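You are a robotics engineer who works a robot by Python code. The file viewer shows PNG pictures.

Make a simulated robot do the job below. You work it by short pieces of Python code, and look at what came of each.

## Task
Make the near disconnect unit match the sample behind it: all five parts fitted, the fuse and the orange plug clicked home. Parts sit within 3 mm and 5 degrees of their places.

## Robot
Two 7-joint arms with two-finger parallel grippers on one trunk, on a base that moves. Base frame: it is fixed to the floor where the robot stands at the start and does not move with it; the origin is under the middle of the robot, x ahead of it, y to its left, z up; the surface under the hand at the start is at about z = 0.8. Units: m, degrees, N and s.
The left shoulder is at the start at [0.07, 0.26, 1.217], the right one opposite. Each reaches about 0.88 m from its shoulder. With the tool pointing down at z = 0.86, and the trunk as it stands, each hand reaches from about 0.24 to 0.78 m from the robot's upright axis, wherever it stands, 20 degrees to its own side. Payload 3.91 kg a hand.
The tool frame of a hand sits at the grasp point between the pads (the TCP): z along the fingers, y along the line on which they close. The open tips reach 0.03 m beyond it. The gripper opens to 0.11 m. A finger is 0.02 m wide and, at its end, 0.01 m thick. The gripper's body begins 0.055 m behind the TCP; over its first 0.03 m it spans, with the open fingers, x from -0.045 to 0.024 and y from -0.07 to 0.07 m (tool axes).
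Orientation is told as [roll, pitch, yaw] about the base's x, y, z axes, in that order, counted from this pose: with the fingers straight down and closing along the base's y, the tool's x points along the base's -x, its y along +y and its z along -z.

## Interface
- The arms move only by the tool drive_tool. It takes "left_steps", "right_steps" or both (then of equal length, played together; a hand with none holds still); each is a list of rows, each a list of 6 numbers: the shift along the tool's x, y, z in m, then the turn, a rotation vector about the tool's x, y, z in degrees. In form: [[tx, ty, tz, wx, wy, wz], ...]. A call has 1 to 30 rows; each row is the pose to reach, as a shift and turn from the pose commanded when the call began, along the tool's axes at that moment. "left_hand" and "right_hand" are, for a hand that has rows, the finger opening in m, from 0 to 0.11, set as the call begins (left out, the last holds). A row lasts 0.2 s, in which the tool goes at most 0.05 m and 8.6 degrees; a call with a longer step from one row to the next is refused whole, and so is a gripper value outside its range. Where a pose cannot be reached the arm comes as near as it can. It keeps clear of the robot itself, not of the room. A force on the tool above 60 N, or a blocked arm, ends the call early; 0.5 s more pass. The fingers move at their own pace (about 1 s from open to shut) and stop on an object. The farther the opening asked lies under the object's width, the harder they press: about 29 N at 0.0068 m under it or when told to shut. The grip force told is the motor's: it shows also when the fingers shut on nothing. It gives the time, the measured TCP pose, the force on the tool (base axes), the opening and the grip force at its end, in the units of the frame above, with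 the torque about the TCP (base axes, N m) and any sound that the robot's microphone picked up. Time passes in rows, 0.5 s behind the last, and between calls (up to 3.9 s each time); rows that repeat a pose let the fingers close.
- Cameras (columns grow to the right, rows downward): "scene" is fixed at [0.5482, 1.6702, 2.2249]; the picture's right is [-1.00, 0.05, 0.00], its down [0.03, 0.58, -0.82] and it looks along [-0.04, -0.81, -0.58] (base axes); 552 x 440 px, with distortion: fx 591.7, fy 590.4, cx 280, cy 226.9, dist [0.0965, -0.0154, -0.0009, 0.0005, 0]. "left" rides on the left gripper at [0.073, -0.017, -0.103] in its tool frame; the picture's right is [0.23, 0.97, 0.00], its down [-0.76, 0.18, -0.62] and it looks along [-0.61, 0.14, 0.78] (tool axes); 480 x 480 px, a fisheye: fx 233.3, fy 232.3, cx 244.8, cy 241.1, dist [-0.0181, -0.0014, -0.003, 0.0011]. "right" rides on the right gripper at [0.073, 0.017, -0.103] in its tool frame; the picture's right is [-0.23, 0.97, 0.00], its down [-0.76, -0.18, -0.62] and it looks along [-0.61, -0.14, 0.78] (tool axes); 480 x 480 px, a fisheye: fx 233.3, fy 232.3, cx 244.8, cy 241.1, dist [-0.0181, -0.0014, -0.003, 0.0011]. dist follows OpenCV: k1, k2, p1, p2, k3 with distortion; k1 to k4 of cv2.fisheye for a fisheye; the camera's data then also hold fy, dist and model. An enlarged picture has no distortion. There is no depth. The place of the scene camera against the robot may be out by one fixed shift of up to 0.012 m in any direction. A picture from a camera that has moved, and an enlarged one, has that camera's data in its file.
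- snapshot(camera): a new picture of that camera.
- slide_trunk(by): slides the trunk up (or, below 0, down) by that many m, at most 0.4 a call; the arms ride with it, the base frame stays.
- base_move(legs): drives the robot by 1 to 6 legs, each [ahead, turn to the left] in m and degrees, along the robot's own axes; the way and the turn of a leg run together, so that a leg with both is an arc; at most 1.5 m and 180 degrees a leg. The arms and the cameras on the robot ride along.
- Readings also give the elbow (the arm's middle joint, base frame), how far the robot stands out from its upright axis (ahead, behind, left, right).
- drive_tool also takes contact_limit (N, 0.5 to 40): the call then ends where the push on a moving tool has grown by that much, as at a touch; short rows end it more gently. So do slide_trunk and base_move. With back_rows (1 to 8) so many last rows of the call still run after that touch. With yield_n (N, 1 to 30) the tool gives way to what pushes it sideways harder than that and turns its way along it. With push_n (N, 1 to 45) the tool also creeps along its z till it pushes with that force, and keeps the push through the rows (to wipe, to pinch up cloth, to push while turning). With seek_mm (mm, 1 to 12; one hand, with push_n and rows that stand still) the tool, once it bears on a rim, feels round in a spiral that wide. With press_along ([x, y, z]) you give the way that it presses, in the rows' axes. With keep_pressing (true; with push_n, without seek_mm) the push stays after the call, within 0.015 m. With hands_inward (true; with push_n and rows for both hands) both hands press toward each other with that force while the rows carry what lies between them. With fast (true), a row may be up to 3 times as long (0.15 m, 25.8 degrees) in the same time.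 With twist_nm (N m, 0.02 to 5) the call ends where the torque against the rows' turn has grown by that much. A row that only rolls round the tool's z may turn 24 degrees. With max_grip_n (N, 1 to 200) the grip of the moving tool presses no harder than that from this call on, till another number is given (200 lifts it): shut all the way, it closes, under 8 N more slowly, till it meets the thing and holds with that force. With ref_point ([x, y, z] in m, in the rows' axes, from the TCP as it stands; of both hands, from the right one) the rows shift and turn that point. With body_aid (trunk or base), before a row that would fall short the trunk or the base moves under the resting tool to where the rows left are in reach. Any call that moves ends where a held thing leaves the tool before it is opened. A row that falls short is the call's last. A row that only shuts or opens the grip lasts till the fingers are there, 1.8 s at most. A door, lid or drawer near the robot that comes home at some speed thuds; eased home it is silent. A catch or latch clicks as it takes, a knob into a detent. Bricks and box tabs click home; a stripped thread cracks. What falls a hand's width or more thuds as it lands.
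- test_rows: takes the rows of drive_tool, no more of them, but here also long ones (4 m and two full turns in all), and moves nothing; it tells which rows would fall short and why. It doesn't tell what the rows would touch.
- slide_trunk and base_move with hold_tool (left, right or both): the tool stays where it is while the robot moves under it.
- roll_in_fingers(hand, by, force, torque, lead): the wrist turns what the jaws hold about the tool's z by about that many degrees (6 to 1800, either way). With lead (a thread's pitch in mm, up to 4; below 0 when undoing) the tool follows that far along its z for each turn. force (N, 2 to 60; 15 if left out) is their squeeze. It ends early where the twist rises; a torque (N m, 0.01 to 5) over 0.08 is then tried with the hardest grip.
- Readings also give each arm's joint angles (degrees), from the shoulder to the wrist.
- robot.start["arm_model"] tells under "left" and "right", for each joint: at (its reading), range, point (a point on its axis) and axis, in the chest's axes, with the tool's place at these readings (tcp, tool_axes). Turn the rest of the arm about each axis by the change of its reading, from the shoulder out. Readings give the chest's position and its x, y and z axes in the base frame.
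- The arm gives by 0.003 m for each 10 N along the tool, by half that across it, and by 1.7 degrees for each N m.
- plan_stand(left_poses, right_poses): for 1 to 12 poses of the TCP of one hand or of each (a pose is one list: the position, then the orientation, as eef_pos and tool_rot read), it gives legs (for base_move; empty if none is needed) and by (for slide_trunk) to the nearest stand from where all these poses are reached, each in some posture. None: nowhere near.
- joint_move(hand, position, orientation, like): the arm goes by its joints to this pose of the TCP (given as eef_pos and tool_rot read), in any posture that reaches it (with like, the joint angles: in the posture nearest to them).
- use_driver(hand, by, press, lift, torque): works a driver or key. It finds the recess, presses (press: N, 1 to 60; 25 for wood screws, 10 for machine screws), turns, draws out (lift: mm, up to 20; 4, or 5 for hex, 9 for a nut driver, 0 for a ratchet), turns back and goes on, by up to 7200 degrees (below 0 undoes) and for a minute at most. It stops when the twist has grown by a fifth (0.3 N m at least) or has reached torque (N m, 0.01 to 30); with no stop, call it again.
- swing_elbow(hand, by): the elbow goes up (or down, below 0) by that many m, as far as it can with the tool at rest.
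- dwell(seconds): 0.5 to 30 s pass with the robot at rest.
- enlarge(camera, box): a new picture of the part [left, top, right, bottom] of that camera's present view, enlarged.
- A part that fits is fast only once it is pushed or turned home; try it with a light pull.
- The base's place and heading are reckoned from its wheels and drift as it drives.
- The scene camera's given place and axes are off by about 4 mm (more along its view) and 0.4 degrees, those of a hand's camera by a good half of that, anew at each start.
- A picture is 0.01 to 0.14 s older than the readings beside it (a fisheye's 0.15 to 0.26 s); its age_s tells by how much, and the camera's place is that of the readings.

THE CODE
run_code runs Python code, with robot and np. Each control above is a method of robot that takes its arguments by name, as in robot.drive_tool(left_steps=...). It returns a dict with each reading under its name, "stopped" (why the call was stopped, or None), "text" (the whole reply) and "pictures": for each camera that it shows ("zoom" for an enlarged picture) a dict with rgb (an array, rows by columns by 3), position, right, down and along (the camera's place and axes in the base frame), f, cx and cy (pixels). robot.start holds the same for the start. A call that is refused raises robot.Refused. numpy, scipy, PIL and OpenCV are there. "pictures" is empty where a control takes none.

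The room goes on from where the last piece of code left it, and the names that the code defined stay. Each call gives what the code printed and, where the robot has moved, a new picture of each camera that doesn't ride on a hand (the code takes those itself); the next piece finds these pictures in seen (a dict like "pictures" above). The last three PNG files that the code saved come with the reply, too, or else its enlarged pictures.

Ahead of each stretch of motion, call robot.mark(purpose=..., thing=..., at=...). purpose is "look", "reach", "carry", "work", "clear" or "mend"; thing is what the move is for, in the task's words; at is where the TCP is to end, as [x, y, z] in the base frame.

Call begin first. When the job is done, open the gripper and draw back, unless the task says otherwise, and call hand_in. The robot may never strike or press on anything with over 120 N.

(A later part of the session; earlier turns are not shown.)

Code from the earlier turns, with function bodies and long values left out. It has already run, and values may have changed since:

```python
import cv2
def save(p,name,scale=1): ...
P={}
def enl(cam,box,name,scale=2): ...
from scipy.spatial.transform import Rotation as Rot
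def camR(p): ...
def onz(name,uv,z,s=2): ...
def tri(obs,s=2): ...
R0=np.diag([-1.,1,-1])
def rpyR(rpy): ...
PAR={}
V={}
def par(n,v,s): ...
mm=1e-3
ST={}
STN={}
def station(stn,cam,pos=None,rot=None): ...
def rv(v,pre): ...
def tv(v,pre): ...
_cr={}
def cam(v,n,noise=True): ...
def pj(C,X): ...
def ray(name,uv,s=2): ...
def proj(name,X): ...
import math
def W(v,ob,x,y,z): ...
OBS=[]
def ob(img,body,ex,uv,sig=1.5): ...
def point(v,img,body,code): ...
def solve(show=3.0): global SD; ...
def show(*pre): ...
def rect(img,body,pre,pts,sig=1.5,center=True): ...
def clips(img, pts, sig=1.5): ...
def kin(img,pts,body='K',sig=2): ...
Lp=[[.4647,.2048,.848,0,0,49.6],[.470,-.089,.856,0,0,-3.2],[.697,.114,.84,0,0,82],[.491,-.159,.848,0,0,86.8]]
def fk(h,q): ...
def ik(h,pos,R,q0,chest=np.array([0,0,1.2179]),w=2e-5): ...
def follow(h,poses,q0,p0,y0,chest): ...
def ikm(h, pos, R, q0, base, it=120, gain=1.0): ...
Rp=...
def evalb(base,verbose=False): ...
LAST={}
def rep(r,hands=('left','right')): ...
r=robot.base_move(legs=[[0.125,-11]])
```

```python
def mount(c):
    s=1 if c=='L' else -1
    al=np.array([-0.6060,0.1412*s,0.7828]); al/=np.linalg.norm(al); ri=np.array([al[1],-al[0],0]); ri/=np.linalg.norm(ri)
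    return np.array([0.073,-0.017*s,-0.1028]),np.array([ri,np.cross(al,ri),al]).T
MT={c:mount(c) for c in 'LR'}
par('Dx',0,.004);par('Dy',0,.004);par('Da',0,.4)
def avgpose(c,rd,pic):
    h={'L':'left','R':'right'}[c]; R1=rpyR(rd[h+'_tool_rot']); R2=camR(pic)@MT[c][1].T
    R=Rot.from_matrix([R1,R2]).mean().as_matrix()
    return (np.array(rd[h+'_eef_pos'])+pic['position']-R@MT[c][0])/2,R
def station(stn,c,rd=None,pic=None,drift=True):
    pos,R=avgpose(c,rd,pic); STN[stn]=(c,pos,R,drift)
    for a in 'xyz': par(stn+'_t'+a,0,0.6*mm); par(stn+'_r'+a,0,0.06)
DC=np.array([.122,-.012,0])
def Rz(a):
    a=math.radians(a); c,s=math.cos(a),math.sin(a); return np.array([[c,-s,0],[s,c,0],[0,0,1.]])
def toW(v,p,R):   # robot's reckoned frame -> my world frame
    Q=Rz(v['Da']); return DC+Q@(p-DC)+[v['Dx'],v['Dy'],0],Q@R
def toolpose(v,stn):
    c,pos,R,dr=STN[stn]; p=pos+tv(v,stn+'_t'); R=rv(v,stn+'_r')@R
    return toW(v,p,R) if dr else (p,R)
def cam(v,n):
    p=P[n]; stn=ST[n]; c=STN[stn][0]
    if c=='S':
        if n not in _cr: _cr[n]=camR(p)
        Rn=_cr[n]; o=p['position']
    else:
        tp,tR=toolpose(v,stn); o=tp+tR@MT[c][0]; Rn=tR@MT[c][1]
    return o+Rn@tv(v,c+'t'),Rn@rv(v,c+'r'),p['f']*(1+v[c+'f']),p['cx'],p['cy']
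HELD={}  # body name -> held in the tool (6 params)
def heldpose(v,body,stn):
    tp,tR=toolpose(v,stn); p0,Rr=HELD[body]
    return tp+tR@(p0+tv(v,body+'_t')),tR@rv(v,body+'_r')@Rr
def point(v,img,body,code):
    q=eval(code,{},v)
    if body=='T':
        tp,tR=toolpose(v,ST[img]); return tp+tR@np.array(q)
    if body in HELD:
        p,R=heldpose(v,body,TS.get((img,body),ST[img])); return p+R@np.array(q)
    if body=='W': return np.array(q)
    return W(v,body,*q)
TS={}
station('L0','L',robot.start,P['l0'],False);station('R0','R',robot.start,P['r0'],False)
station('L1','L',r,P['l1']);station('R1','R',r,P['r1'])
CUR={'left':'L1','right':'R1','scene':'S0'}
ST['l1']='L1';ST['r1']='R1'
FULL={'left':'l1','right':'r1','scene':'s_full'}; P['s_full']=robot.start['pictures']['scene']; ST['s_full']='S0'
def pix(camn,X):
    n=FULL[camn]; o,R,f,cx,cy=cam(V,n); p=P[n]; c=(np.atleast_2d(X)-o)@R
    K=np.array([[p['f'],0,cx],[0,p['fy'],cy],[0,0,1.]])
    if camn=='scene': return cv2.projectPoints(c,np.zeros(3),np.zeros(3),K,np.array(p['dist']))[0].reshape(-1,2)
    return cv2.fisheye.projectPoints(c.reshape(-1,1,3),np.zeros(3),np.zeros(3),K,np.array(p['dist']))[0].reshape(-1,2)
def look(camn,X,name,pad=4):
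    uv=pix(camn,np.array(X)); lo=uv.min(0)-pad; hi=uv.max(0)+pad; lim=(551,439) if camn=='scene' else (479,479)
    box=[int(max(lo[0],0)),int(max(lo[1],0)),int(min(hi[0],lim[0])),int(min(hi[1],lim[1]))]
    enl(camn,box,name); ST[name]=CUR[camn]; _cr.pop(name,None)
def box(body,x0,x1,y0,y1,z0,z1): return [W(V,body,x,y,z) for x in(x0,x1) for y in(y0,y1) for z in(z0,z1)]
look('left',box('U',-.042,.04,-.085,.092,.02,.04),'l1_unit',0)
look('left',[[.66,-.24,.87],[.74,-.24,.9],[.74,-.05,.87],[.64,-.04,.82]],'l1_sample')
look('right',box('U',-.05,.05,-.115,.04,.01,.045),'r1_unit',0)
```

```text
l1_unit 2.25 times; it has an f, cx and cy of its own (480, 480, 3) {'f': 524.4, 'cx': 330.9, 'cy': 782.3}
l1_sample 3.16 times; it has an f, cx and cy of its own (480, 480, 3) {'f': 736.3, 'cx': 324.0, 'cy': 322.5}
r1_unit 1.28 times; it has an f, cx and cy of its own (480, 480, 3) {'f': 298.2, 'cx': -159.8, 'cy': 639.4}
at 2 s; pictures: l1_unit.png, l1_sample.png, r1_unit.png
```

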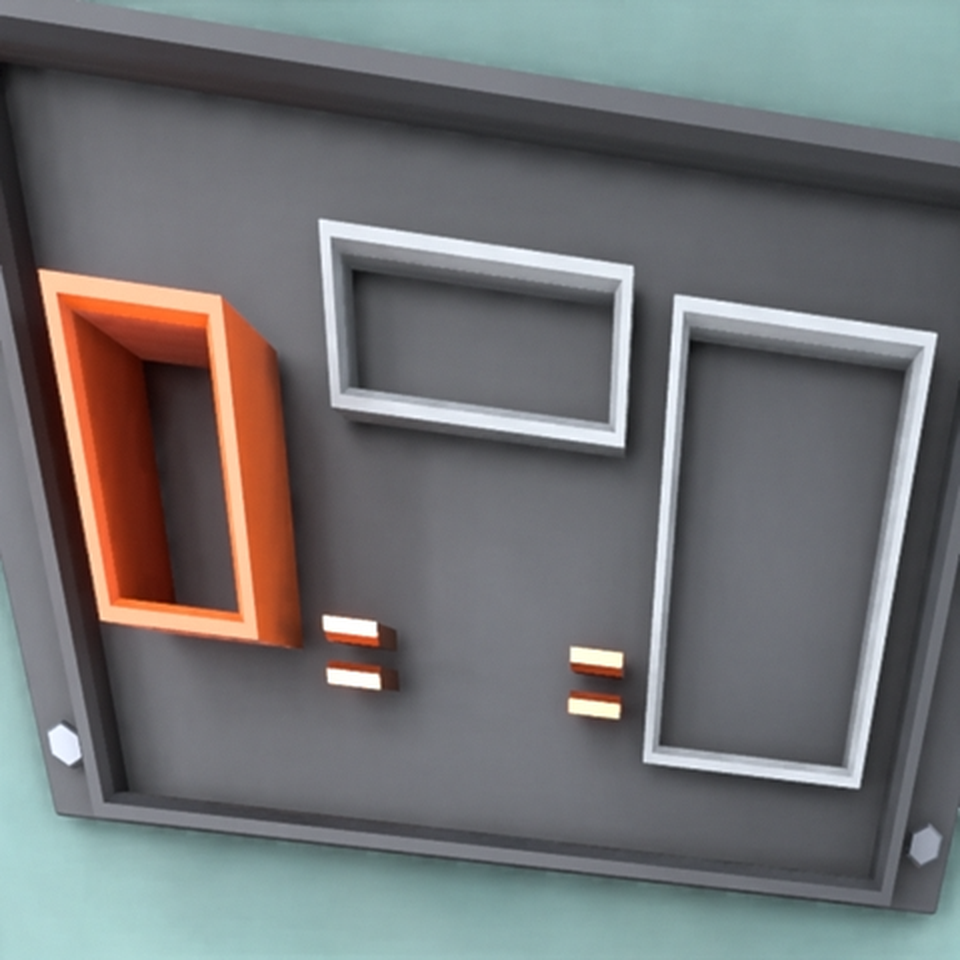

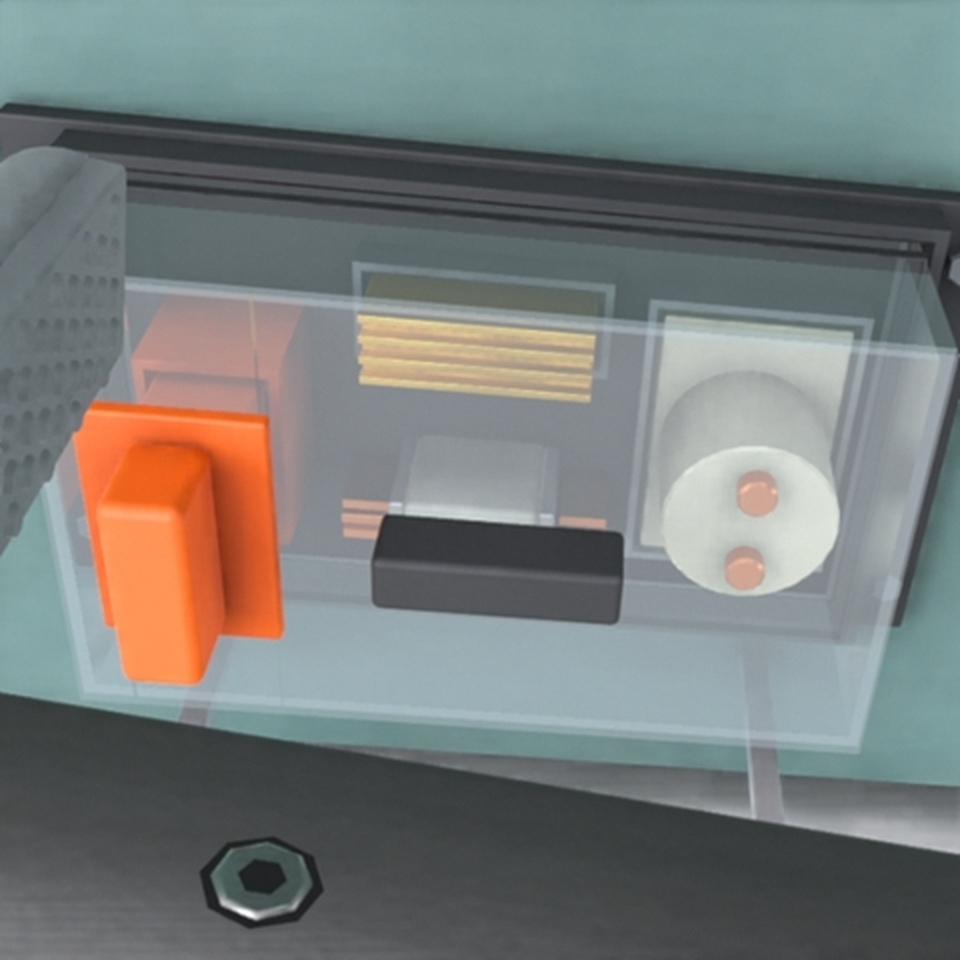

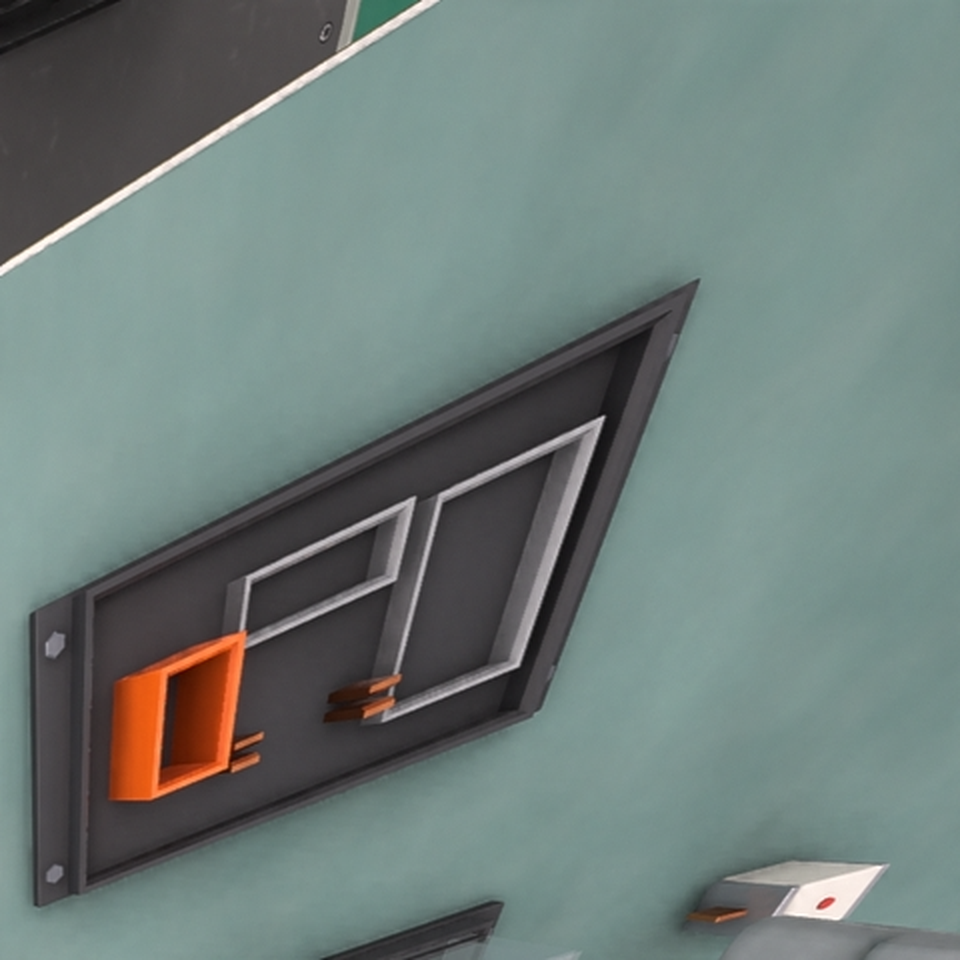

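```python
rect('l1_unit','U','uc',{'--':(675,295),'-+':(937,333),'++':(859,788),'+-':(643,762)})
rect('l1_unit','U','ue',{'--':(319,219),'-+':(633,266),'++':(625,447),'+-':(332,406)})
rect('l1_unit','U','us',{'--':(39,269),'-+':(222,295),'++':(257,639),'+-':(101,620)})
rect('l1_unit','U','ub',{'+-':(64,745),'++':(926,845)},1.5,False)
rect('l1_unit','U','um',{'+-':(94,815),'++':(890,905)},2.5,False)
clips('l1_unit',{'-W-L':(323,615),'-W-M':(377,622),'+W-L':(329,684),'+W-M':(381,690),'-W+M':(571,646),'-W+L':(623,653),'+W+M':(568,712),'+W+L':(620,719)})
rect('r1_unit','U','uc',{'--':(439,495),'-+':(605,416),'++':(517,667),'+-':(384,722)})
rect('r1_unit','U','ue',{'--':(246,578),'-+':(416,496),'++':(395,579)})
rect('r1_unit','U','us',{'--':(163,671),'-+':(245,632),'++':(229,767),'+-':(153,800)})
rect('r1_unit','U','ub',{'--':(56,644),'+-':(55,874)},1.5,False)
ob('r1_unit','F','(0,0,fD)',(828,903),2)
look('right',box('E',-.01,.01,-.03,.03,0,.035),'r1_res',6)
look('right',box('K',-.058,.058,-.1,.1,0,.065),'r1_cover',2)
look('right',box('P',-.03,.03,-.02,.02,0,.1),'r1_plug',2)
```

```text
r1_res 6.30 times; it has an f, cx and cy of its own (480, 480, 3) {'f': 1468.7, 'cx': 95.8, 'cy': 1425.6}
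r1_cover 3.36 times; it has an f, cx and cy of its own (480, 480, 3) {'f': 783.6, 'cx': 179.5, 'cy': 425.9}
r1_plug 7.68 times; it has an f, cx and cy of its own (480, 480, 3) {'f': 1790.6, 'cx': -457.2, 'cy': 244.9}
at 2 s; pictures: r1_res.png, r1_cover.png, r1_plug.png
```

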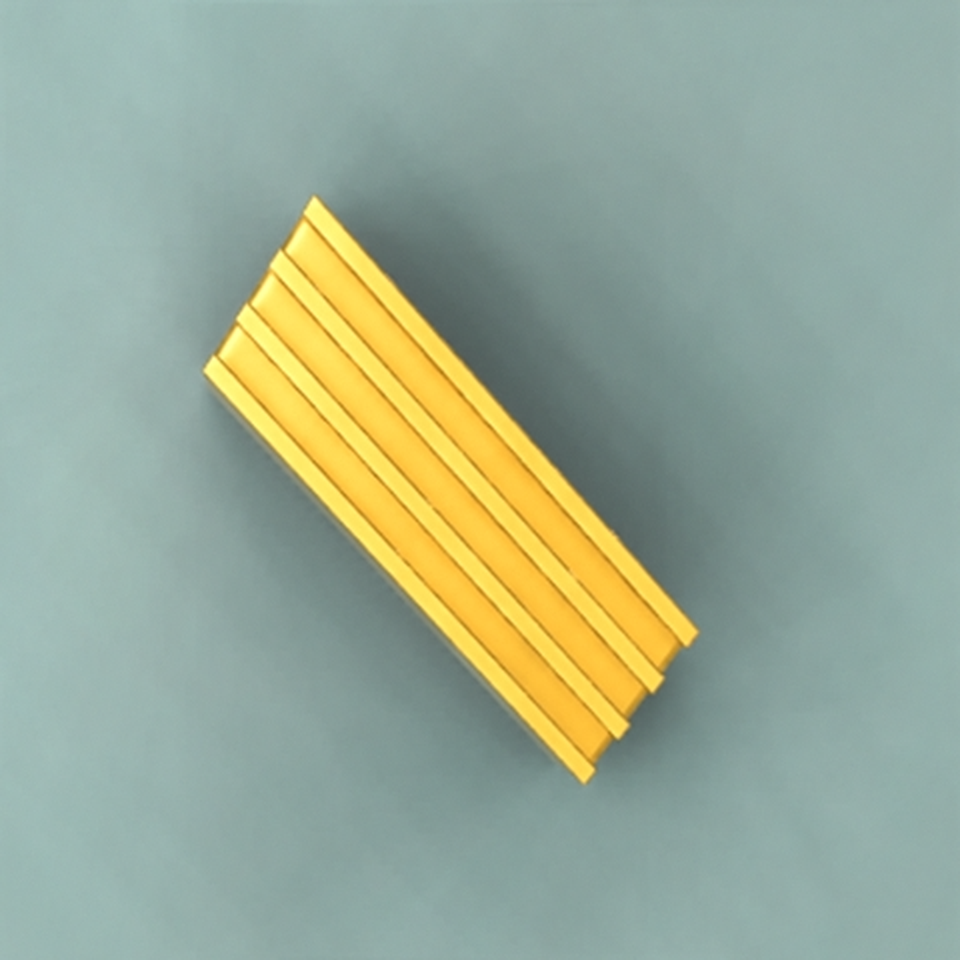

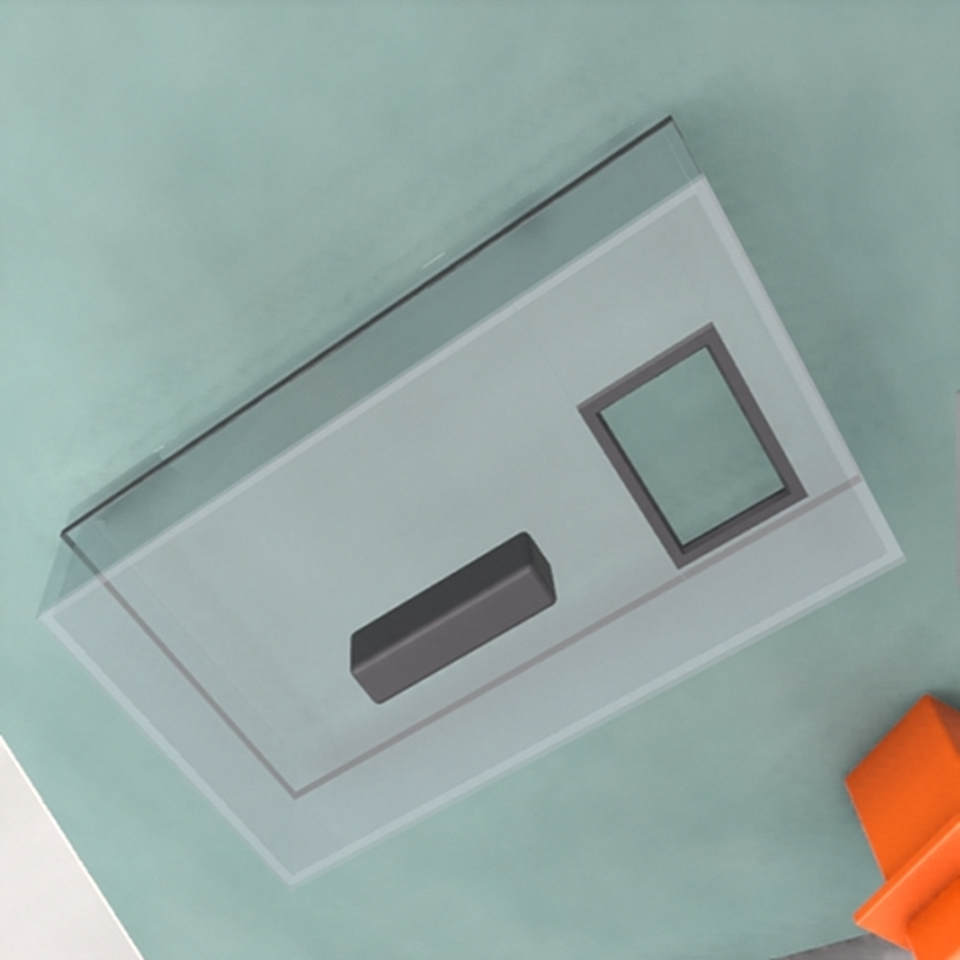

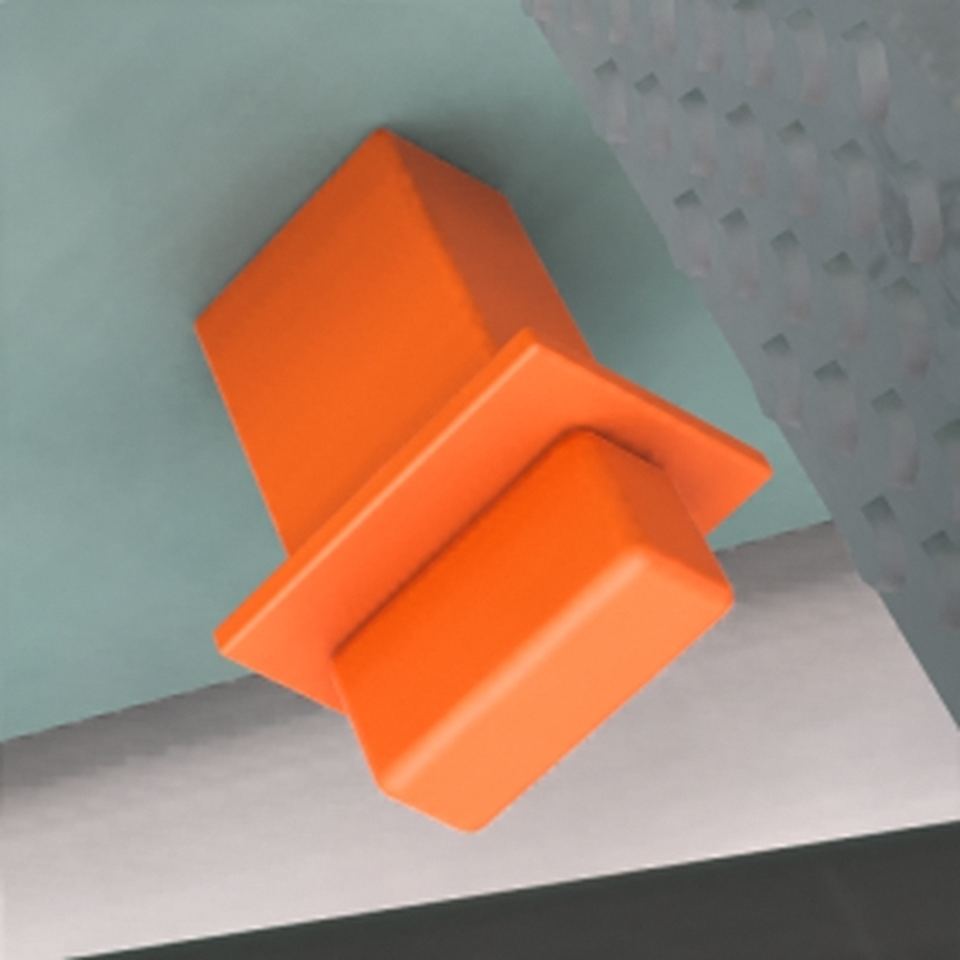

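```python
look('left',box('F',-.014,.014,-.036,.036,0,.035),'l1_fuse',4)
look('scene',box('E',-.01,.01,-.03,.03,0,.035),'s_res2',12)
look('right',[[.66,-.24,.87],[.74,-.24,.9],[.74,-.05,.87],[.64,-.04,.82],[.63,-.26,.81]],'r1_sample',0)
```

```text
l1_fuse 6.78 times; it has an f, cx and cy of its own (480, 480, 3) {'f': 1582.0, 'cx': -654.3, 'cy': 457.3}
s_res2 11.97 times; it has an f, cx and cy of its own (443, 552, 3) {'f': 7081.6, 'cx': 108.9, 'cy': 441.8}
r1_sample 2.52 times; it has an f, cx and cy of its own (480, 480, 3) {'f': 587.7, 'cx': -373.9, 'cy': 442.8}
at 2 s; pictures: l1_fuse.png, s_res2.png, r1_sample.png
```

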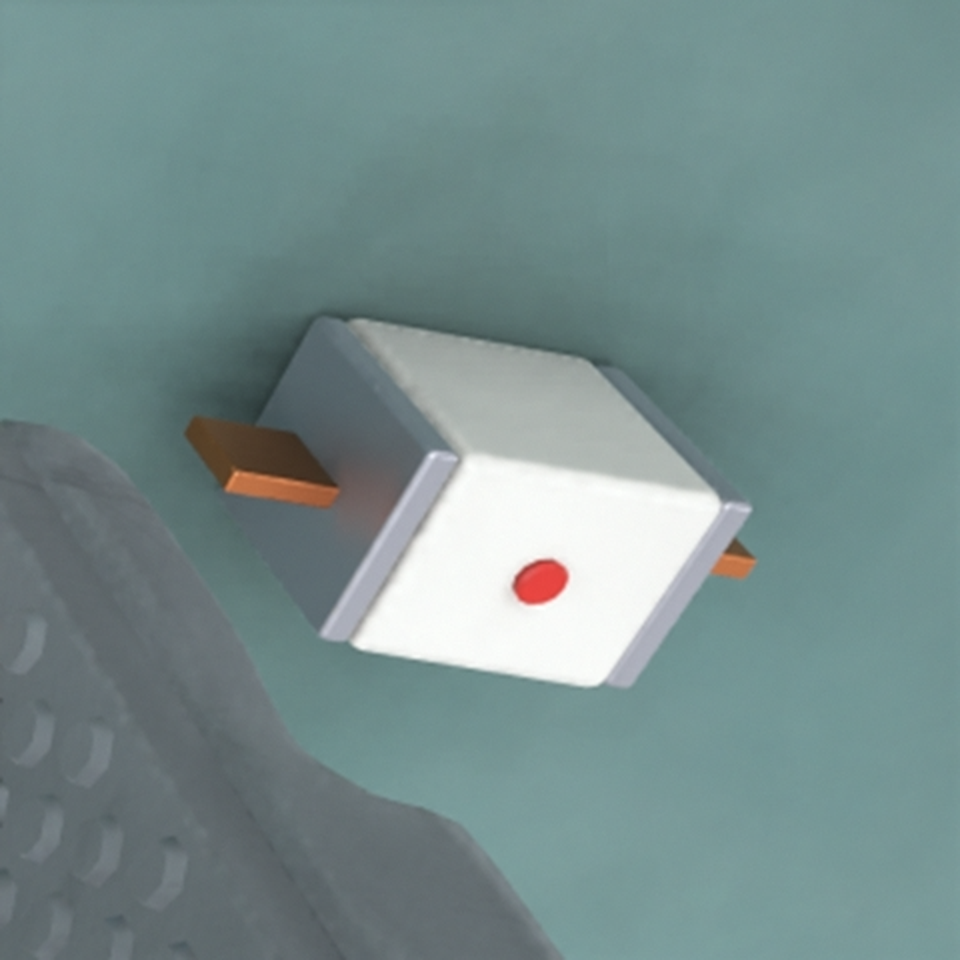

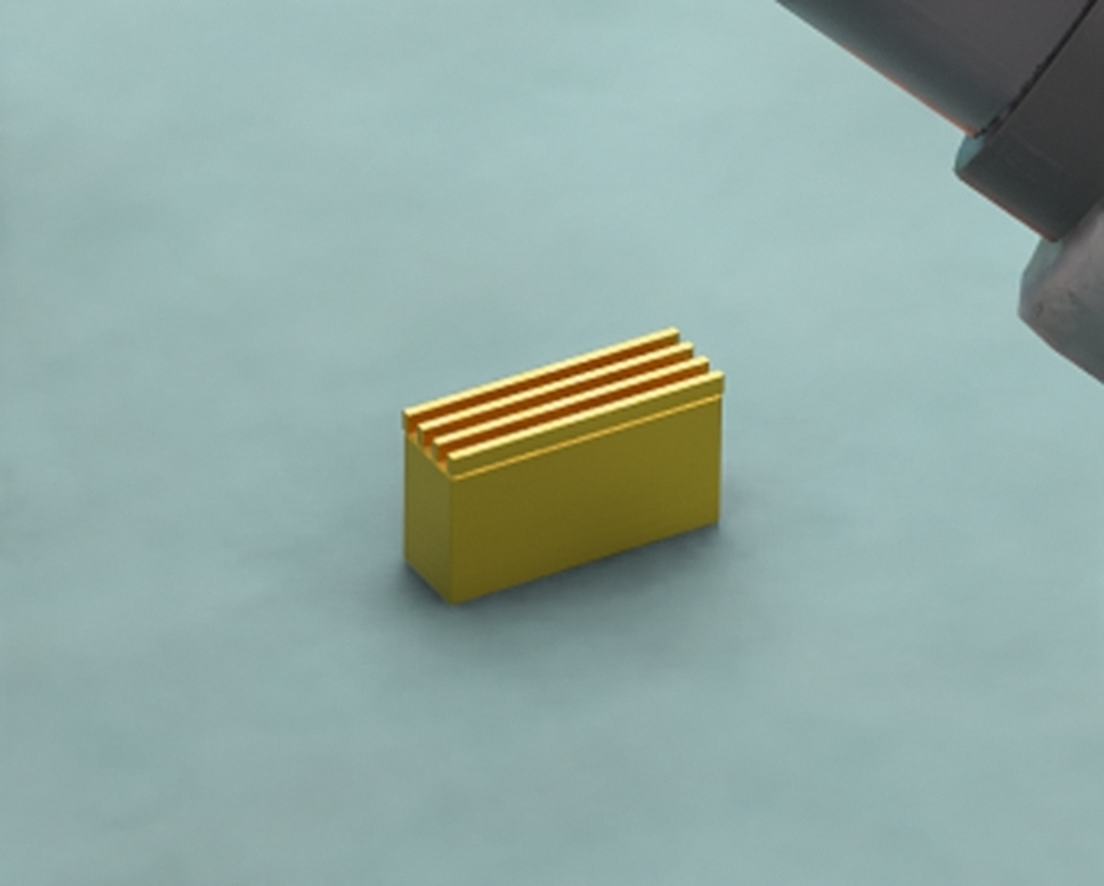

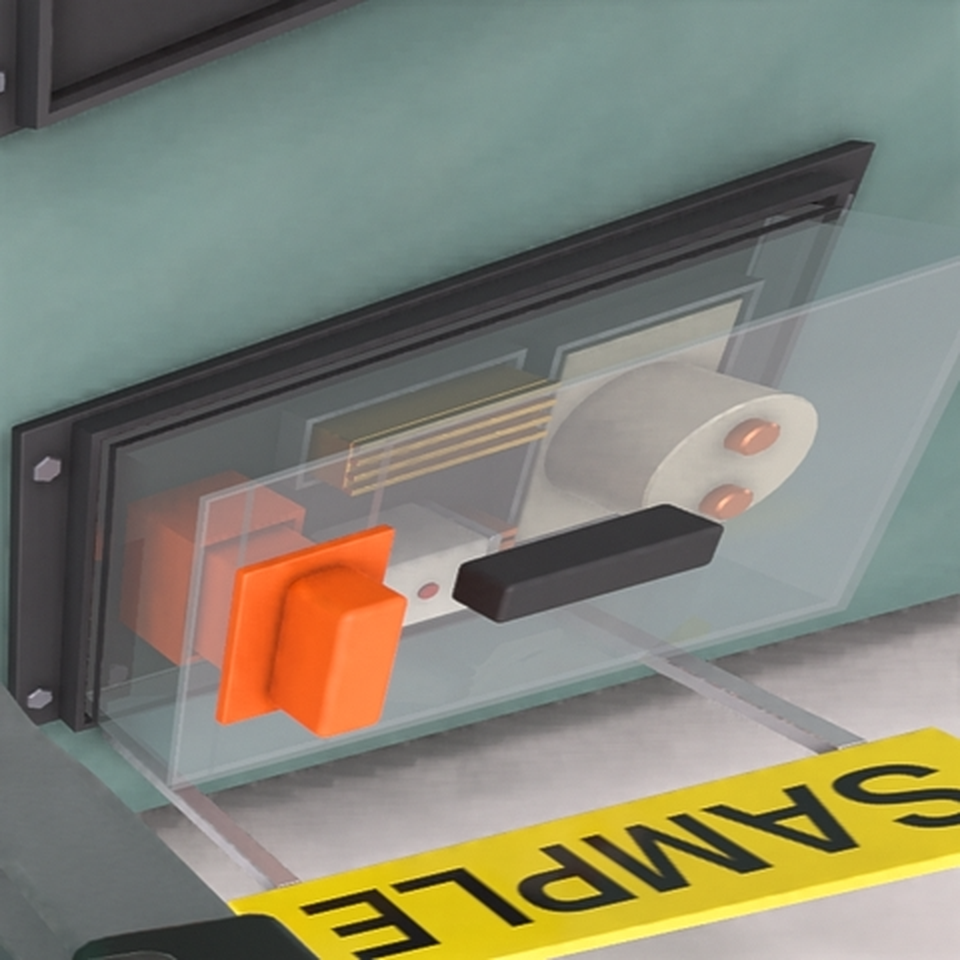

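```python
import time
rect('r1_res','E','eb',{'--':(315,194),'-+':(699,632),'++':(585,785),'+-':(203,373)},2,False)
rect('s_res2','E','eb',{'--':(724,374),'+-':(673,326),'++':(402,409),'-+':(452,459)},2.5,False)
for ex,uv in(('(-ebW,-ebL,0)',(719,522)),('(-ebW,ebL,0)',(453,605)),('(ebW,ebL,0)',(404,560))): ob('s_res2','E',ex,uv,3)
rect('r1_cover','K','kw',{'++':(578,409),'+-':(713,326),'--':(808,495),'-+':(679,569)},2)
kin('r1_cover',{'++':(595,414),'+-':(708,345),'--':(788,491),'-+':(682,553)})
rect('r1_cover','K','kg',{'+-':(671,118),'++':(61,533),'-+':(295,796)},2,False)
rect('r1_cover','K','kt',{'+-':(704,177),'++':(37,617),'-+':(291,888),'--':(907,559)},3,False)
rect('r1_plug','P','pf',{'--':(532,341),'-+':(775,471),'+-':(217,652)},3,False)
for ex,uv in(('(-pbW,-pbL,0)',(381,126)),('(-pbW,pbL,0)',(503,193)),('(pbW,-pbL,0)',(194,324))): ob('r1_plug','P',ex,uv,3)
rect('r1_plug','P','ph',{'--':(636,550),'-+':(738,602),'++':(473,837),'+-':(378,791)},5,False)
rect('l1_fuse','F','fb',{'--':(431,450),'-+':(752,507),'++':(629,689),'+-':(319,638)},3,False)
rect('l1_fuse','F','fl',{'--':(235,470),'+-':(225,490),'-+':(757,560),'++':(745,579)},2.5,False)
ob('l1_fuse','F','(-flW,-flL,flB)',(195,416),2.5);ob('l1_fuse','F','(0,0,fD)',(543,583),2);ob('l1_fuse','F','(-fbW,-fbL,0)',(320,315),3)
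# sample
par('Mx',.697,.05);par('My',-.145,.05);par('Ma',-3.2,5)
for n in('zF','zP','zK','zC','zE'): par(n,.008,.01)
rect('s_sample','M','ub',{'++':(327,762),'-+':(677,763)},1.5,False); rect('r0_f2','M','ub',{'--':(129,536),'+-':(109,796)},2,False); rect('r1_sample','M','ub',{'--':(49,470),'+-':(41,699)},2,False)
rect('l1_sample','M','uc',{'--':(651,300),'-+':(872,319)},2); rect('l1_sample','M','ue',{'--':(353,262),'-+':(614,285)},2)
rect('s_sample','M','uc',{'++':(372,686),'-+':(643,688)},2)
for img,ex,uv in(('s_sample','(ufX,ufY,zF+fD)',(447,413)),('r1_sample','(ufX,ufY,zF+fD)',(429,591)),
  ('s_sample','(usX+pfW,usY+pfL,zP+pfH)',(439,237)),('s_sample','(usX-pfW,usY+pfL,zP+pfH)',(640,239)),('s_sample','(usX-pfW,usY-pfL,zP+pfH)',(650,157)),
  ('l1_sample','(usX-pfW,usY+pfL,zP+pfH)',(267,420)),('l1_sample','(usX+pfW,usY+pfL,zP+pfH)',(280,640)),
  ('r1_sample','(usX-pfW,usY+pfL,zP+pfH)',(393,529)),('r1_sample','(usX-pfW,usY-pfL,zP+pfH)',(240,574)),('r1_sample','(usX+pfW,usY-pfL,zP+pfH)',(221,725)),
  ('s_sample','(ktW,ktL,zK+ktH)',(289,558)),('s_sample','(-ktW,ktL,zK+ktH)',(699,561)),('s_sample','(ktW,-ktL,zK+ktH)',(363,148)),
  ('l1_sample','(ktW,ktL,zK+ktH)',(858,753)),('l1_sample','(ktW,-ktL,zK+ktH)',(82,701)),('r1_sample','(-ktW,-ktL,zK+ktH)',(203,496)),
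  ('s_sample','(ucX-cS,ucY,zC+cSH)',(545,508)),('l1_sample','(ucX-cS,ucY,zC+cSH)',(758,498)),('l1_sample','(ucX+cS,ucY,zC+cSH)',(745,573)),('r1_sample','(ucX-cS,ucY,zC+cSH)',(760,438)),
  ('l1_sample','(ueX+ebW,ueY+ebL,zE+ebH)',(590,402)),('l1_sample','(ueX+ebW,ueY-ebL,zE+ebH)',(359,384)),('s_sample','(ueX-ebW,ueY-ebL,zE+ebH)',(668,372))): ob(img,'M',ex,uv,2.5)
t0=time.time();solve();print(time.time()-t0); show('D','Lt','Lr','Rt','Rr','t','U','u','z','C','c','F','f','E','e','K','k','P','p','M')
```

```text
rms 0.501100543261416
  out r0_handle K (-ktW,+ktL,ktH) [109. 942.] [-2.6631  9.1039]
11.722057104110718
Dx=2.71±0.74 Dy=-1.10±0.77 Da=0.05±0.06
Ltx=-3.87±0.28 Lty=2.64±0.61 Ltz=1.37±0.80
Lrx=-0.19±0.09 Lry=0.17±0.08 Lrz=-0.18±0.07
Rtx=0.80±0.29 Rty=-1.33±0.60 Rtz=1.92±0.81
Rrx=-0.08±0.08 Rry=-0.18±0.09 Rrz=-0.08±0.07
tz=799.82±1.29
Ux=467.61±0.63 Uy=-153.05±0.49 Ua=-3.28±0.09
ucX=0.08±0.10 ucY=63.92±0.16 ucW=38.95±0.09 ucL=27.94±0.08 ucH=19.38±0.27 ueX=-28.90±0.11 ueY=-5.03±0.12 ueW=12.97±0.05 ueL=31.98±0.08 ueH=19.45±0.27 usX=0.04±0.11 usY=-67.87±0.17 usW=24.95±0.07 usL=16.96±0.07 usH=45.54±0.29 umW=63.44±0.18 umL=105.49±0.25 umH=20.43±0.35 ubW=50.02±0.15 ubL=114.13±0.27 ubH=10.03±0.33 upW=65.57±0.26 upL=121.44±0.35 upH=6.81±0.44 ufX=25.08±0.11 ufY=-5.03±0.11 ufW=5.95±0.05 ufI=3.20±0.07 ufL=34.52±0.08 ufM=22.41±0.07 ufH=31.35±0.26 uF=7.68±0.40
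zF=8.02±0.74 zP=8.10±0.45 zK=8.41±0.61 zC=7.52±0.60 zE=7.43±0.74
Cx=465.73±0.84 Cy=204.93±0.94 Ca=49.61±0.22
cbW=34.46±0.20 cbL=23.78±0.14 cbH=10.89±0.39 cS=11.05±0.19 cSH=54.86±0.41 cT=48.73±0.57
Fx=698.26±1.05 Fy=114.06±0.87 Fa=-8.22±0.17
fbW=13.21±0.13 fbL=20.54±0.14 fbH=33.76±0.31 flW=1.40±0.10 flL=34.86±0.14 flH=22.86±0.29 flB=9.64±0.38 fD=36.28±0.35
Ex=402.03±0.70 Ey=-430.86±0.66 Ea=-63.95±0.17
ebW=8.89±0.08 ebL=27.82±0.10 ebH=31.66±0.36
Kx=588.93±0.94 Ky=-515.93±0.86 Ka=-169.81±0.10
kwX=0.01±0.20 kwY=-67.79±0.27 kwW=26.39±0.13 kwL=18.45±0.13 kwH=64.90±0.35 kiW=23.10±0.16 kiL=15.28±0.14 kgW=58.30±0.19 kgL=100.17±0.28 kgH=15.23±0.36 ktW=58.04±0.22 ktL=99.82±0.29 ktH=64.12±0.46 khX=0.03±0.35 khY=5.05±0.43 khW=6.54±0.24 khL=27.55±0.26 khH=84.52±0.61
Px=742.67±1.09 Py=-412.93±0.80 Pa=-53.99±0.24
pfW=29.96±0.17 pfL=20.64±0.14 pfH=69.28±0.30 pbW=20.26±0.22 pbL=11.84±0.19 phW=23.38±0.28 phL=8.20±0.24 phH=96.09±0.38
Mx=698.21±0.95 My=-146.35±0.63 Ma=-3.24±0.12
at 2 s; pictures: none, as the robot has not moved
```

```python
from scipy.spatial.transform import Slerp
class Track(dict):
    def __getitem__(s,k):
        v=dict.__getitem__(s,k); s.used.add(k); return v
EXTRA=[]
def solve(show=3.0,iters=6):
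    global SD
    names=list(PAR); idx={n:i for i,n in enumerate(names)}; pri=np.array([PAR[n][0] for n in names],float); sg=np.array([PAR[n][1] for n in names],float)
    groups={}
    for o in OBS: groups.setdefault((o[0],o[1]),[]).append(o)
    def mk(img,body,os_):
        uv=np.array([o[3] for o in os_]); s=np.array([o[4] for o in os_])[:,None]
        def f(v):
            q=np.array([eval(o[2],{},v) for o in os_],float)
            if body=='T': p,R=toolpose(v,ST[img])
            elif body in HELD: p,R=heldpose(v,body,TS.get((img,body),ST[img]))
            else: p,R=np.array([v[body+'x'],v[body+'y'],v['tz']]),Rz(v[body+'a'])
            return ((pj(cam(v,img),p+q@R.T)-uv)/s).ravel()
        return f
    fs=[(mk(k[0],k[1],os_),os_) for k,os_ in groups.items()]+[(f,None) for f in EXTRA]
    for it in range(iters):
        x=(np.array([V[n] for n in names])-pri)/sg; H=np.eye(len(names)); g=x.copy(); allr=[]
        for f,os_ in fs:
            t=Track(V); t.used=set(); r0=f(t); us=list(t.used); v=dict(V); J=np.zeros((len(r0),len(us)))
            for j,n in enumerate(us):
                v[n]+=1e-4*sg[idx[n]]; J[:,j]=(f(v)-r0)/1e-4; v[n]=V[n]
            w=1/np.sqrt(1+(r0/2)**2) if it>1 else np.ones(len(r0)); ii=[idx[n] for n in us]
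            H[np.ix_(ii,ii)]+=J.T@(J*w[:,None]); g[ii]+=J.T@(w*r0); allr.append((os_,r0))
        x-=np.linalg.solve(H,g); V.update(zip(names,pri+x*sg))
    global COV,NAMES; COV=np.linalg.inv(H)*np.outer(sg,sg); NAMES=names; SD=dict(zip(names,np.sqrt(np.diag(COV))))
    print('rms',np.sqrt((np.concatenate([r for _,r in allr])**2).mean()))
    for os_,r in allr:
        if os_ is None: continue
        for o,e in zip(os_,r.reshape(-1,2)):
            if np.linalg.norm(e)>show: print('  out',o[0],o[1],o[5],o[3],e*o[4])
OBS[:]=[o for o in OBS if not(o[0]=='r0_handle' and 'kt' in o[5])]
t0=time.time();solve();print(time.time()-t0)
def rpy(R): return Rot.from_matrix(R@R0.T).as_euler('xyz',degrees=True)
def Y(a): return rpyR([0,0,a])
POSE={'left':toolpose(V,'L1'),'right':toolpose(V,'R1')}
print([(p,rpy(R)) for p,R in POSE.values()])
def torows(h,poses):
    p0,Rr=POSE[h]; return [list(map(float,np.r_[Rr.T@(np.array(p)-p0),np.degrees(Rot.from_matrix(Rr.T@R).as_rotvec())])) for p,R in poses]
def curve(pts,rad=0.04):
    pts=[np.array(p,float) for p in pts]; out=[pts[0]]
    for a,b,c in zip(pts,pts[1:],pts[2:]):
        la,lc=np.linalg.norm(b-a),np.linalg.norm(c-b); s=b+(a-b)/la*min(rad,la/2); e=b+(c-b)/lc*min(rad,lc/2)
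        out+=[(1-t)**2*s+2*t*(1-t)*b+t*t*e for t in np.linspace(0,1,12)]
    out.append(pts[-1]); out=np.array(out); d=np.r_[0,np.cumsum(np.linalg.norm(np.diff(out,axis=0),axis=1)+1e-9)]
    return lambda u: np.array([np.interp(u*d[-1],d,out[:,i]) for i in range(3)]),d[-1]
def path(h,pts,R1,step=0.035,turn=8.0,rspan=(0,1),rad=0.04,start=None):
    p0,Ra=start or POSE[h]; f,L=curve([p0]+list(pts),rad); sl=Slerp([0,1],Rot.from_matrix([Ra,R1]))
    ang=np.degrees(Rot.from_matrix(Ra.T@R1).magnitude())
    u=np.linspace(0,1,400); w=np.clip((u-rspan[0])/(rspan[1]-rspan[0]),0,1)
    cost=np.r_[0,np.cumsum(np.maximum(np.diff(u)*L/step,np.diff(w)*ang/turn))]; T=cost[-1]
    n=max(2,int(np.ceil(T+1.5))); sp=np.minimum(1,np.minimum(np.arange(n)+1,np.arange(n)[::-1]+1)/2.4)
    while sp.sum()<T: n+=1; sp=np.minimum(1,np.minimum(np.arange(n)+1,np.arange(n)[::-1]+1)/2.4)
    us=np.interp(np.cumsum(sp)/sp.sum()*T,cost,u)
    return [(f(x),sl(float(np.clip((x-rspan[0])/(rspan[1]-rspan[0]),0,1))).as_matrix()) for x in us]
def test(h,poses): print(len(poses),robot.test_rows(**{h+'_steps':torows(h,poses)})['text'])
def drive(h,poses,hand=None,**kw):
    a={h+'_steps':torows(h,poses)}
    if hand is not None: a[h+'_hand']=hand
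    r=robot.drive_tool(**a,**kw); rep(r,(h,))
    m=toW(V,np.array(r[h+'_eef_pos']),rpyR(r[h+'_tool_rot']))
    if r['stopped'] or kw.get('push_n') or kw.get('yield_n'): POSE[h]=m
    else: POSE[h]=(np.array(poses[-1][0]),poses[-1][1])
    print('  aim',np.array(poses[-1][0]),rpy(poses[-1][1]),'meas(W)',m[0],rpy(m[1])); return r
gC=W(V,'C',0,0,.048)
pa=path('left',[gC+[0,0,.13],gC+[0,0,.06]],Y(V['Ca']),rspan=(0,.9),rad=.08)
test('left',pa+[(gC,Y(V['Ca'])),(gC+[0,0,.06],Y(V['Ca'])),(W(V,'U',0,.064,.1),Y(V['Ua'])),(W(V,'U',0,.064,.055),Y(V['Ua']))])
```

```text
rms 0.48417620842834175
0.27248263359069824
[(array([ 0.573 , -0.1089,  1.0528]), array([  0.0433,   0.0316, -11.1833])), (array([ 0.4585, -0.487 ,  1.1333]), array([  0.0114,  -0.0591, -11.2497]))]
17 left hand would fall short: row 8, 9, 10, 11, 12, 13, 14, 15, 16 (row 8: joint 4 at its end (1 is at the shoulder); short by 0.018 m and 3.0 degrees; another posture of the arm reaches the last pose; with body_aid the robot looks for a place from which the rows are in reach)
at 2 s; pictures: scene
```

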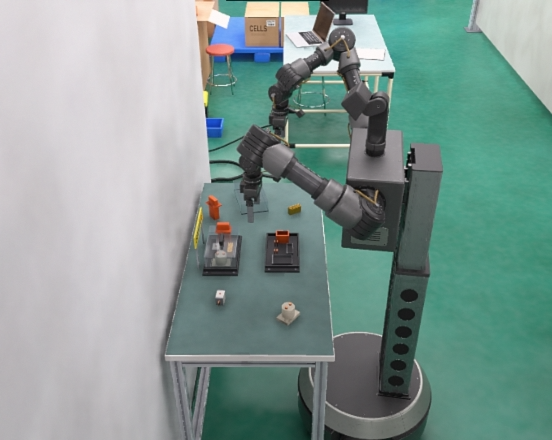

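```python
b=(.125,-.013,-11.2,1.32); evalb(b)
for z in(.90,.92,.94): print(z,ikm('left',[.4657,.205,z],Y(49.6),[93,42,-126,137,-64,-22,-120],b)[:2])
robot.mark(purpose='reach',thing='contactor',at=[float(x) for x in gC])
r=robot.slide_trunk(by=0.10,hold_tool='both'); rep(r)
pa=path('left',[gC+[0.015,-.05,.085],gC+[0,0,.055]],Y(V['Ca']),rspan=(0,.9),rad=.08)
test('left',pa+[(gC,Y(V['Ca'])),(gC+[0,0,.05],Y(V['Ca'])),(W(V,'U',0,.064,.1),Y(V['Ua'])),(W(V,'U',0,.064,.055),Y(V['Ua']))])
```

```text
(0.125, -0.013, -11.2, 1.32) [[16, 15, 27, 9], [27, 22, 26, 23, 11, 18, 23]]
0.9 (array([  81.583 ,   40.5835, -126.076 ,  136.8475,  -63.5595,  -33.8565, -118.997 ]), np.float64(2.077037090527612e-13))
0.92 (array([  85.8048,   39.7583, -127.6761,  139.9593,  -63.9005,  -32.0838, -115.5155]), np.float64(1.1102230246251565e-13))
0.94 (array([  90.2025,   38.86  , -129.2681,  142.8959,  -63.7329,  -30.114 , -112.4043]), np.float64(2.5438405243138007e-13))
stopped: None t 4.1
left [0.5704, -0.109, 1.0531] [0.1, -0.1, -11.3] F [0.1, -0.2, 0.1] T [0.02, -0.02, 0.0] w 0.1102 g 0.1 [112.0, -5.7, -121.4, 100.9, -53.3, 15.6, -164.4]
right [0.4549, -0.4889, 1.1328] [0.1, -0.1, -11.4] F [-0.2, -0.2, 0.1] T [-0.03, 0.0, 0.0] w 0.11 g 0.2 [-34.5, 136.0, 19.8, 124.7, -49.8, 17.1, 153.1]
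chest [0.1247, -0.0127, 1.3171] [0.1205, -0.0105, -11.2]
16 every row is in reach
at 4 s; pictures: scene
```

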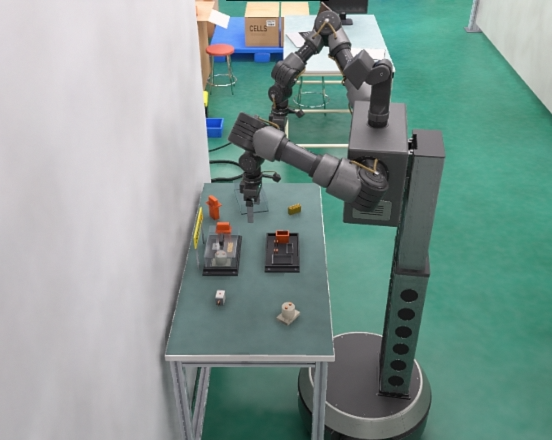

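```python
NS={'left':1,'right':1}
def newst(h,rd):
    NS[h]+=1; c=h[0].upper(); stn=f'{c}{NS[h]}'; n=f'{h[0]}{NS[h]}'
    P[n]=robot.snapshot(camera=h)['pictures'][h]; station(stn,c,rd,P[n]); ST[n]=stn; CUR[h]=stn; FULL[h]=n
    p,R=toolpose(V,stn); print(stn,'readings mean',p,rpy(R)); CMDS[stn]=POSE[h]; return n
CMDS={}
robot.mark(purpose='reach',thing='contactor',at=[float(x) for x in gC])
r=drive('left',pa,hand=0.07)
n=newst('left',r); save(P[n],n+'.png',2)
look('left',box('C',-.035,.035,-.024,.024,0,.055),'l2_cont',4)
```

```text
stopped: None t 7.0
left [0.4652, 0.2051, 0.9026] [0.2, -0.1, 49.5] F [-1.0, 0.0, 0.2] T [-0.01, 0.0, 0.0] w 0.07 g 0.2 [82.4, 40.5, -126.0, 137.8, -64.4, -33.2, -117.7]
   left joints allow a turn about the tool's z of : [50.0, -290.0]
chest [0.1248, -0.0126, 1.317] [0.1205, -0.0105, -11.2]
  aim [0.4657 0.2049 0.9028] [ 0.      0.     49.6046] meas(W) [0.4677 0.2044 0.9026] [ 0.2    -0.1    49.5521]
L2 readings mean [0.4669 0.205  0.9034] [ 0.1937 -0.1208 49.4792]
l2_cont 3.51 times; it has an f, cx and cy of its own (480, 480, 3) {'f': 819.4, 'cx': 201.7, 'cy': 505.0}
at 7 s; pictures: scene, l2.png, l2_cont.png
```

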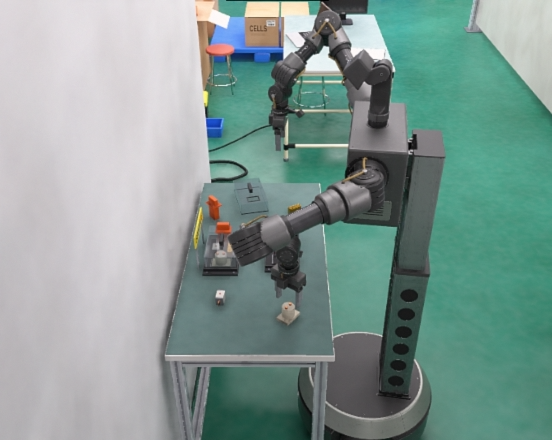

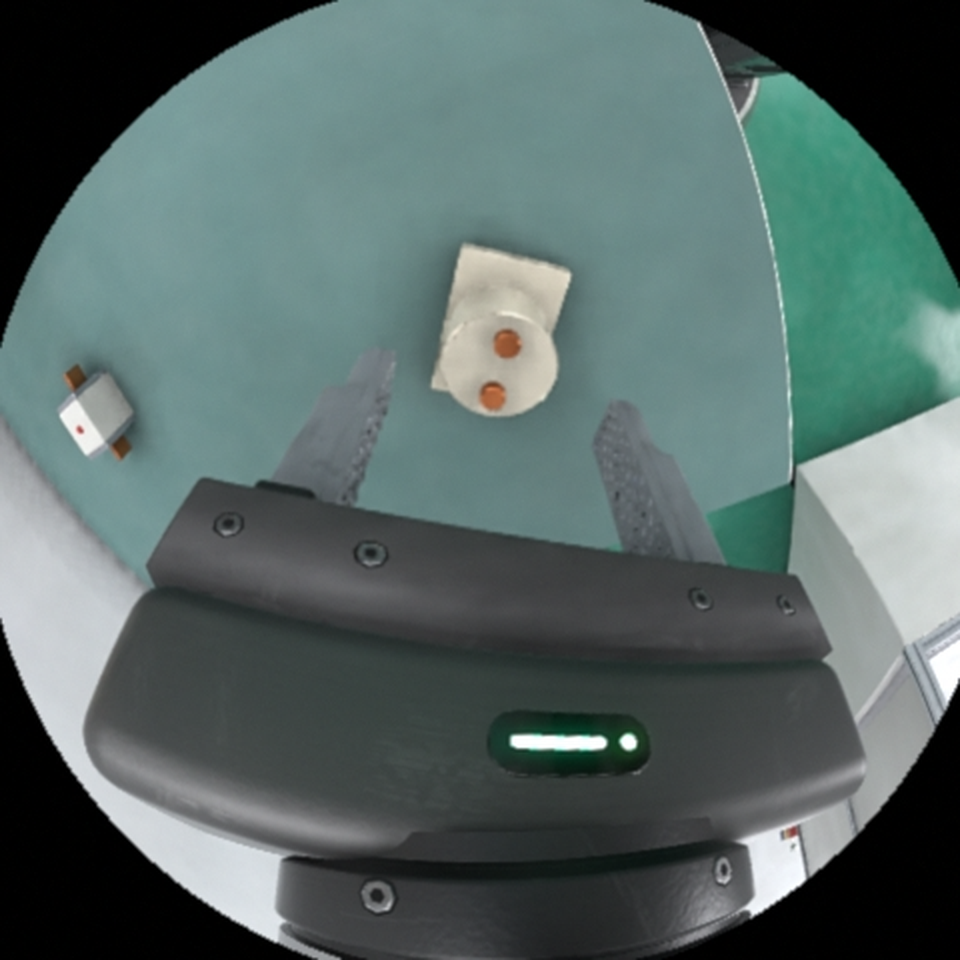

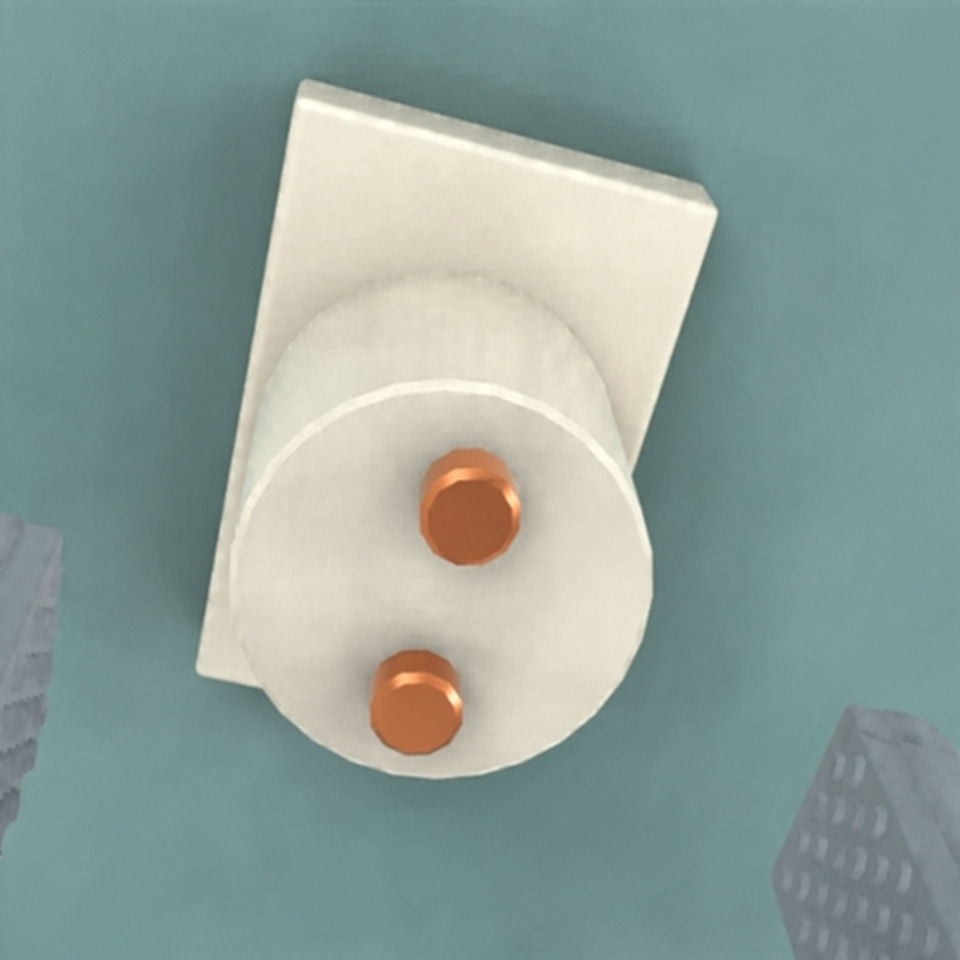

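```python
rect('l2_cont','C','cb',{'--':(295,98),'-+':(719,213),'+-':(195,674)},2.5,False)
for ex,uv in(('(-cbW,-cbL,0)',(301,77)),('(-cbW,cbL,0)',(704,184)),('(-cS,0,cSH)',(470,521)),('(cS,0,cSH)',(416,718))): ob('l2_cont','C',ex,uv,2.5)
for ex,uv in(('(gW,-.035,gZ)',(63,530)),('(gW,.035,gZ)',(848,704)),('(-gW,.035,gZ)',(770,877))): ob('l2_cont','T',ex,uv,4)
solve(); show('D','Lt','Lr','t','C','c','g'); p,R=toolpose(V,'L2'); print(p,rpy(R))
for uv in((229,585),(653,580),(440,379),(435,778),(292,440),(590,718),(588,432),(285,720)): print(Rz(-V['Ca'])@(onz('l2_cont',uv,V['tz']+V['cT'])-W(V,'C',0,0,0)))
```

```text
rms 0.48681664674449476
Dx=2.40±0.62 Dy=-1.27±0.68 Da=0.07±0.06
Ltx=-3.83±0.23 Lty=2.53±0.56 Ltz=1.59±0.74
Lrx=-0.20±0.08 Lry=0.15±0.07 Lrz=-0.15±0.06
tz=799.42±1.12
Cx=466.11±0.72 Cy=205.22±0.75 Ca=49.49±0.16
cbW=34.49±0.16 cbL=23.77±0.11 cbH=11.06±0.34 cS=10.98±0.14 cSH=54.97±0.35 cT=48.84±0.53
gW=9.69±0.11 gZ=29.48±0.82
[0.4663 0.2047 0.9034] [ 0.196  -0.1209 49.5022]
[ 0.0037 -0.0214  0.0488]
[-0.0068  0.0207  0.0488]
[-0.0213 -0.0054  0.0488]
[0.0209 0.0046 0.0488]
[-0.0124 -0.0179  0.0488]
[0.0098 0.0191 0.0488]
[-0.0197  0.0097  0.0488]
[ 0.0176 -0.0129  0.0488]
at 7 s; pictures: none, as the robot has not moved
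```

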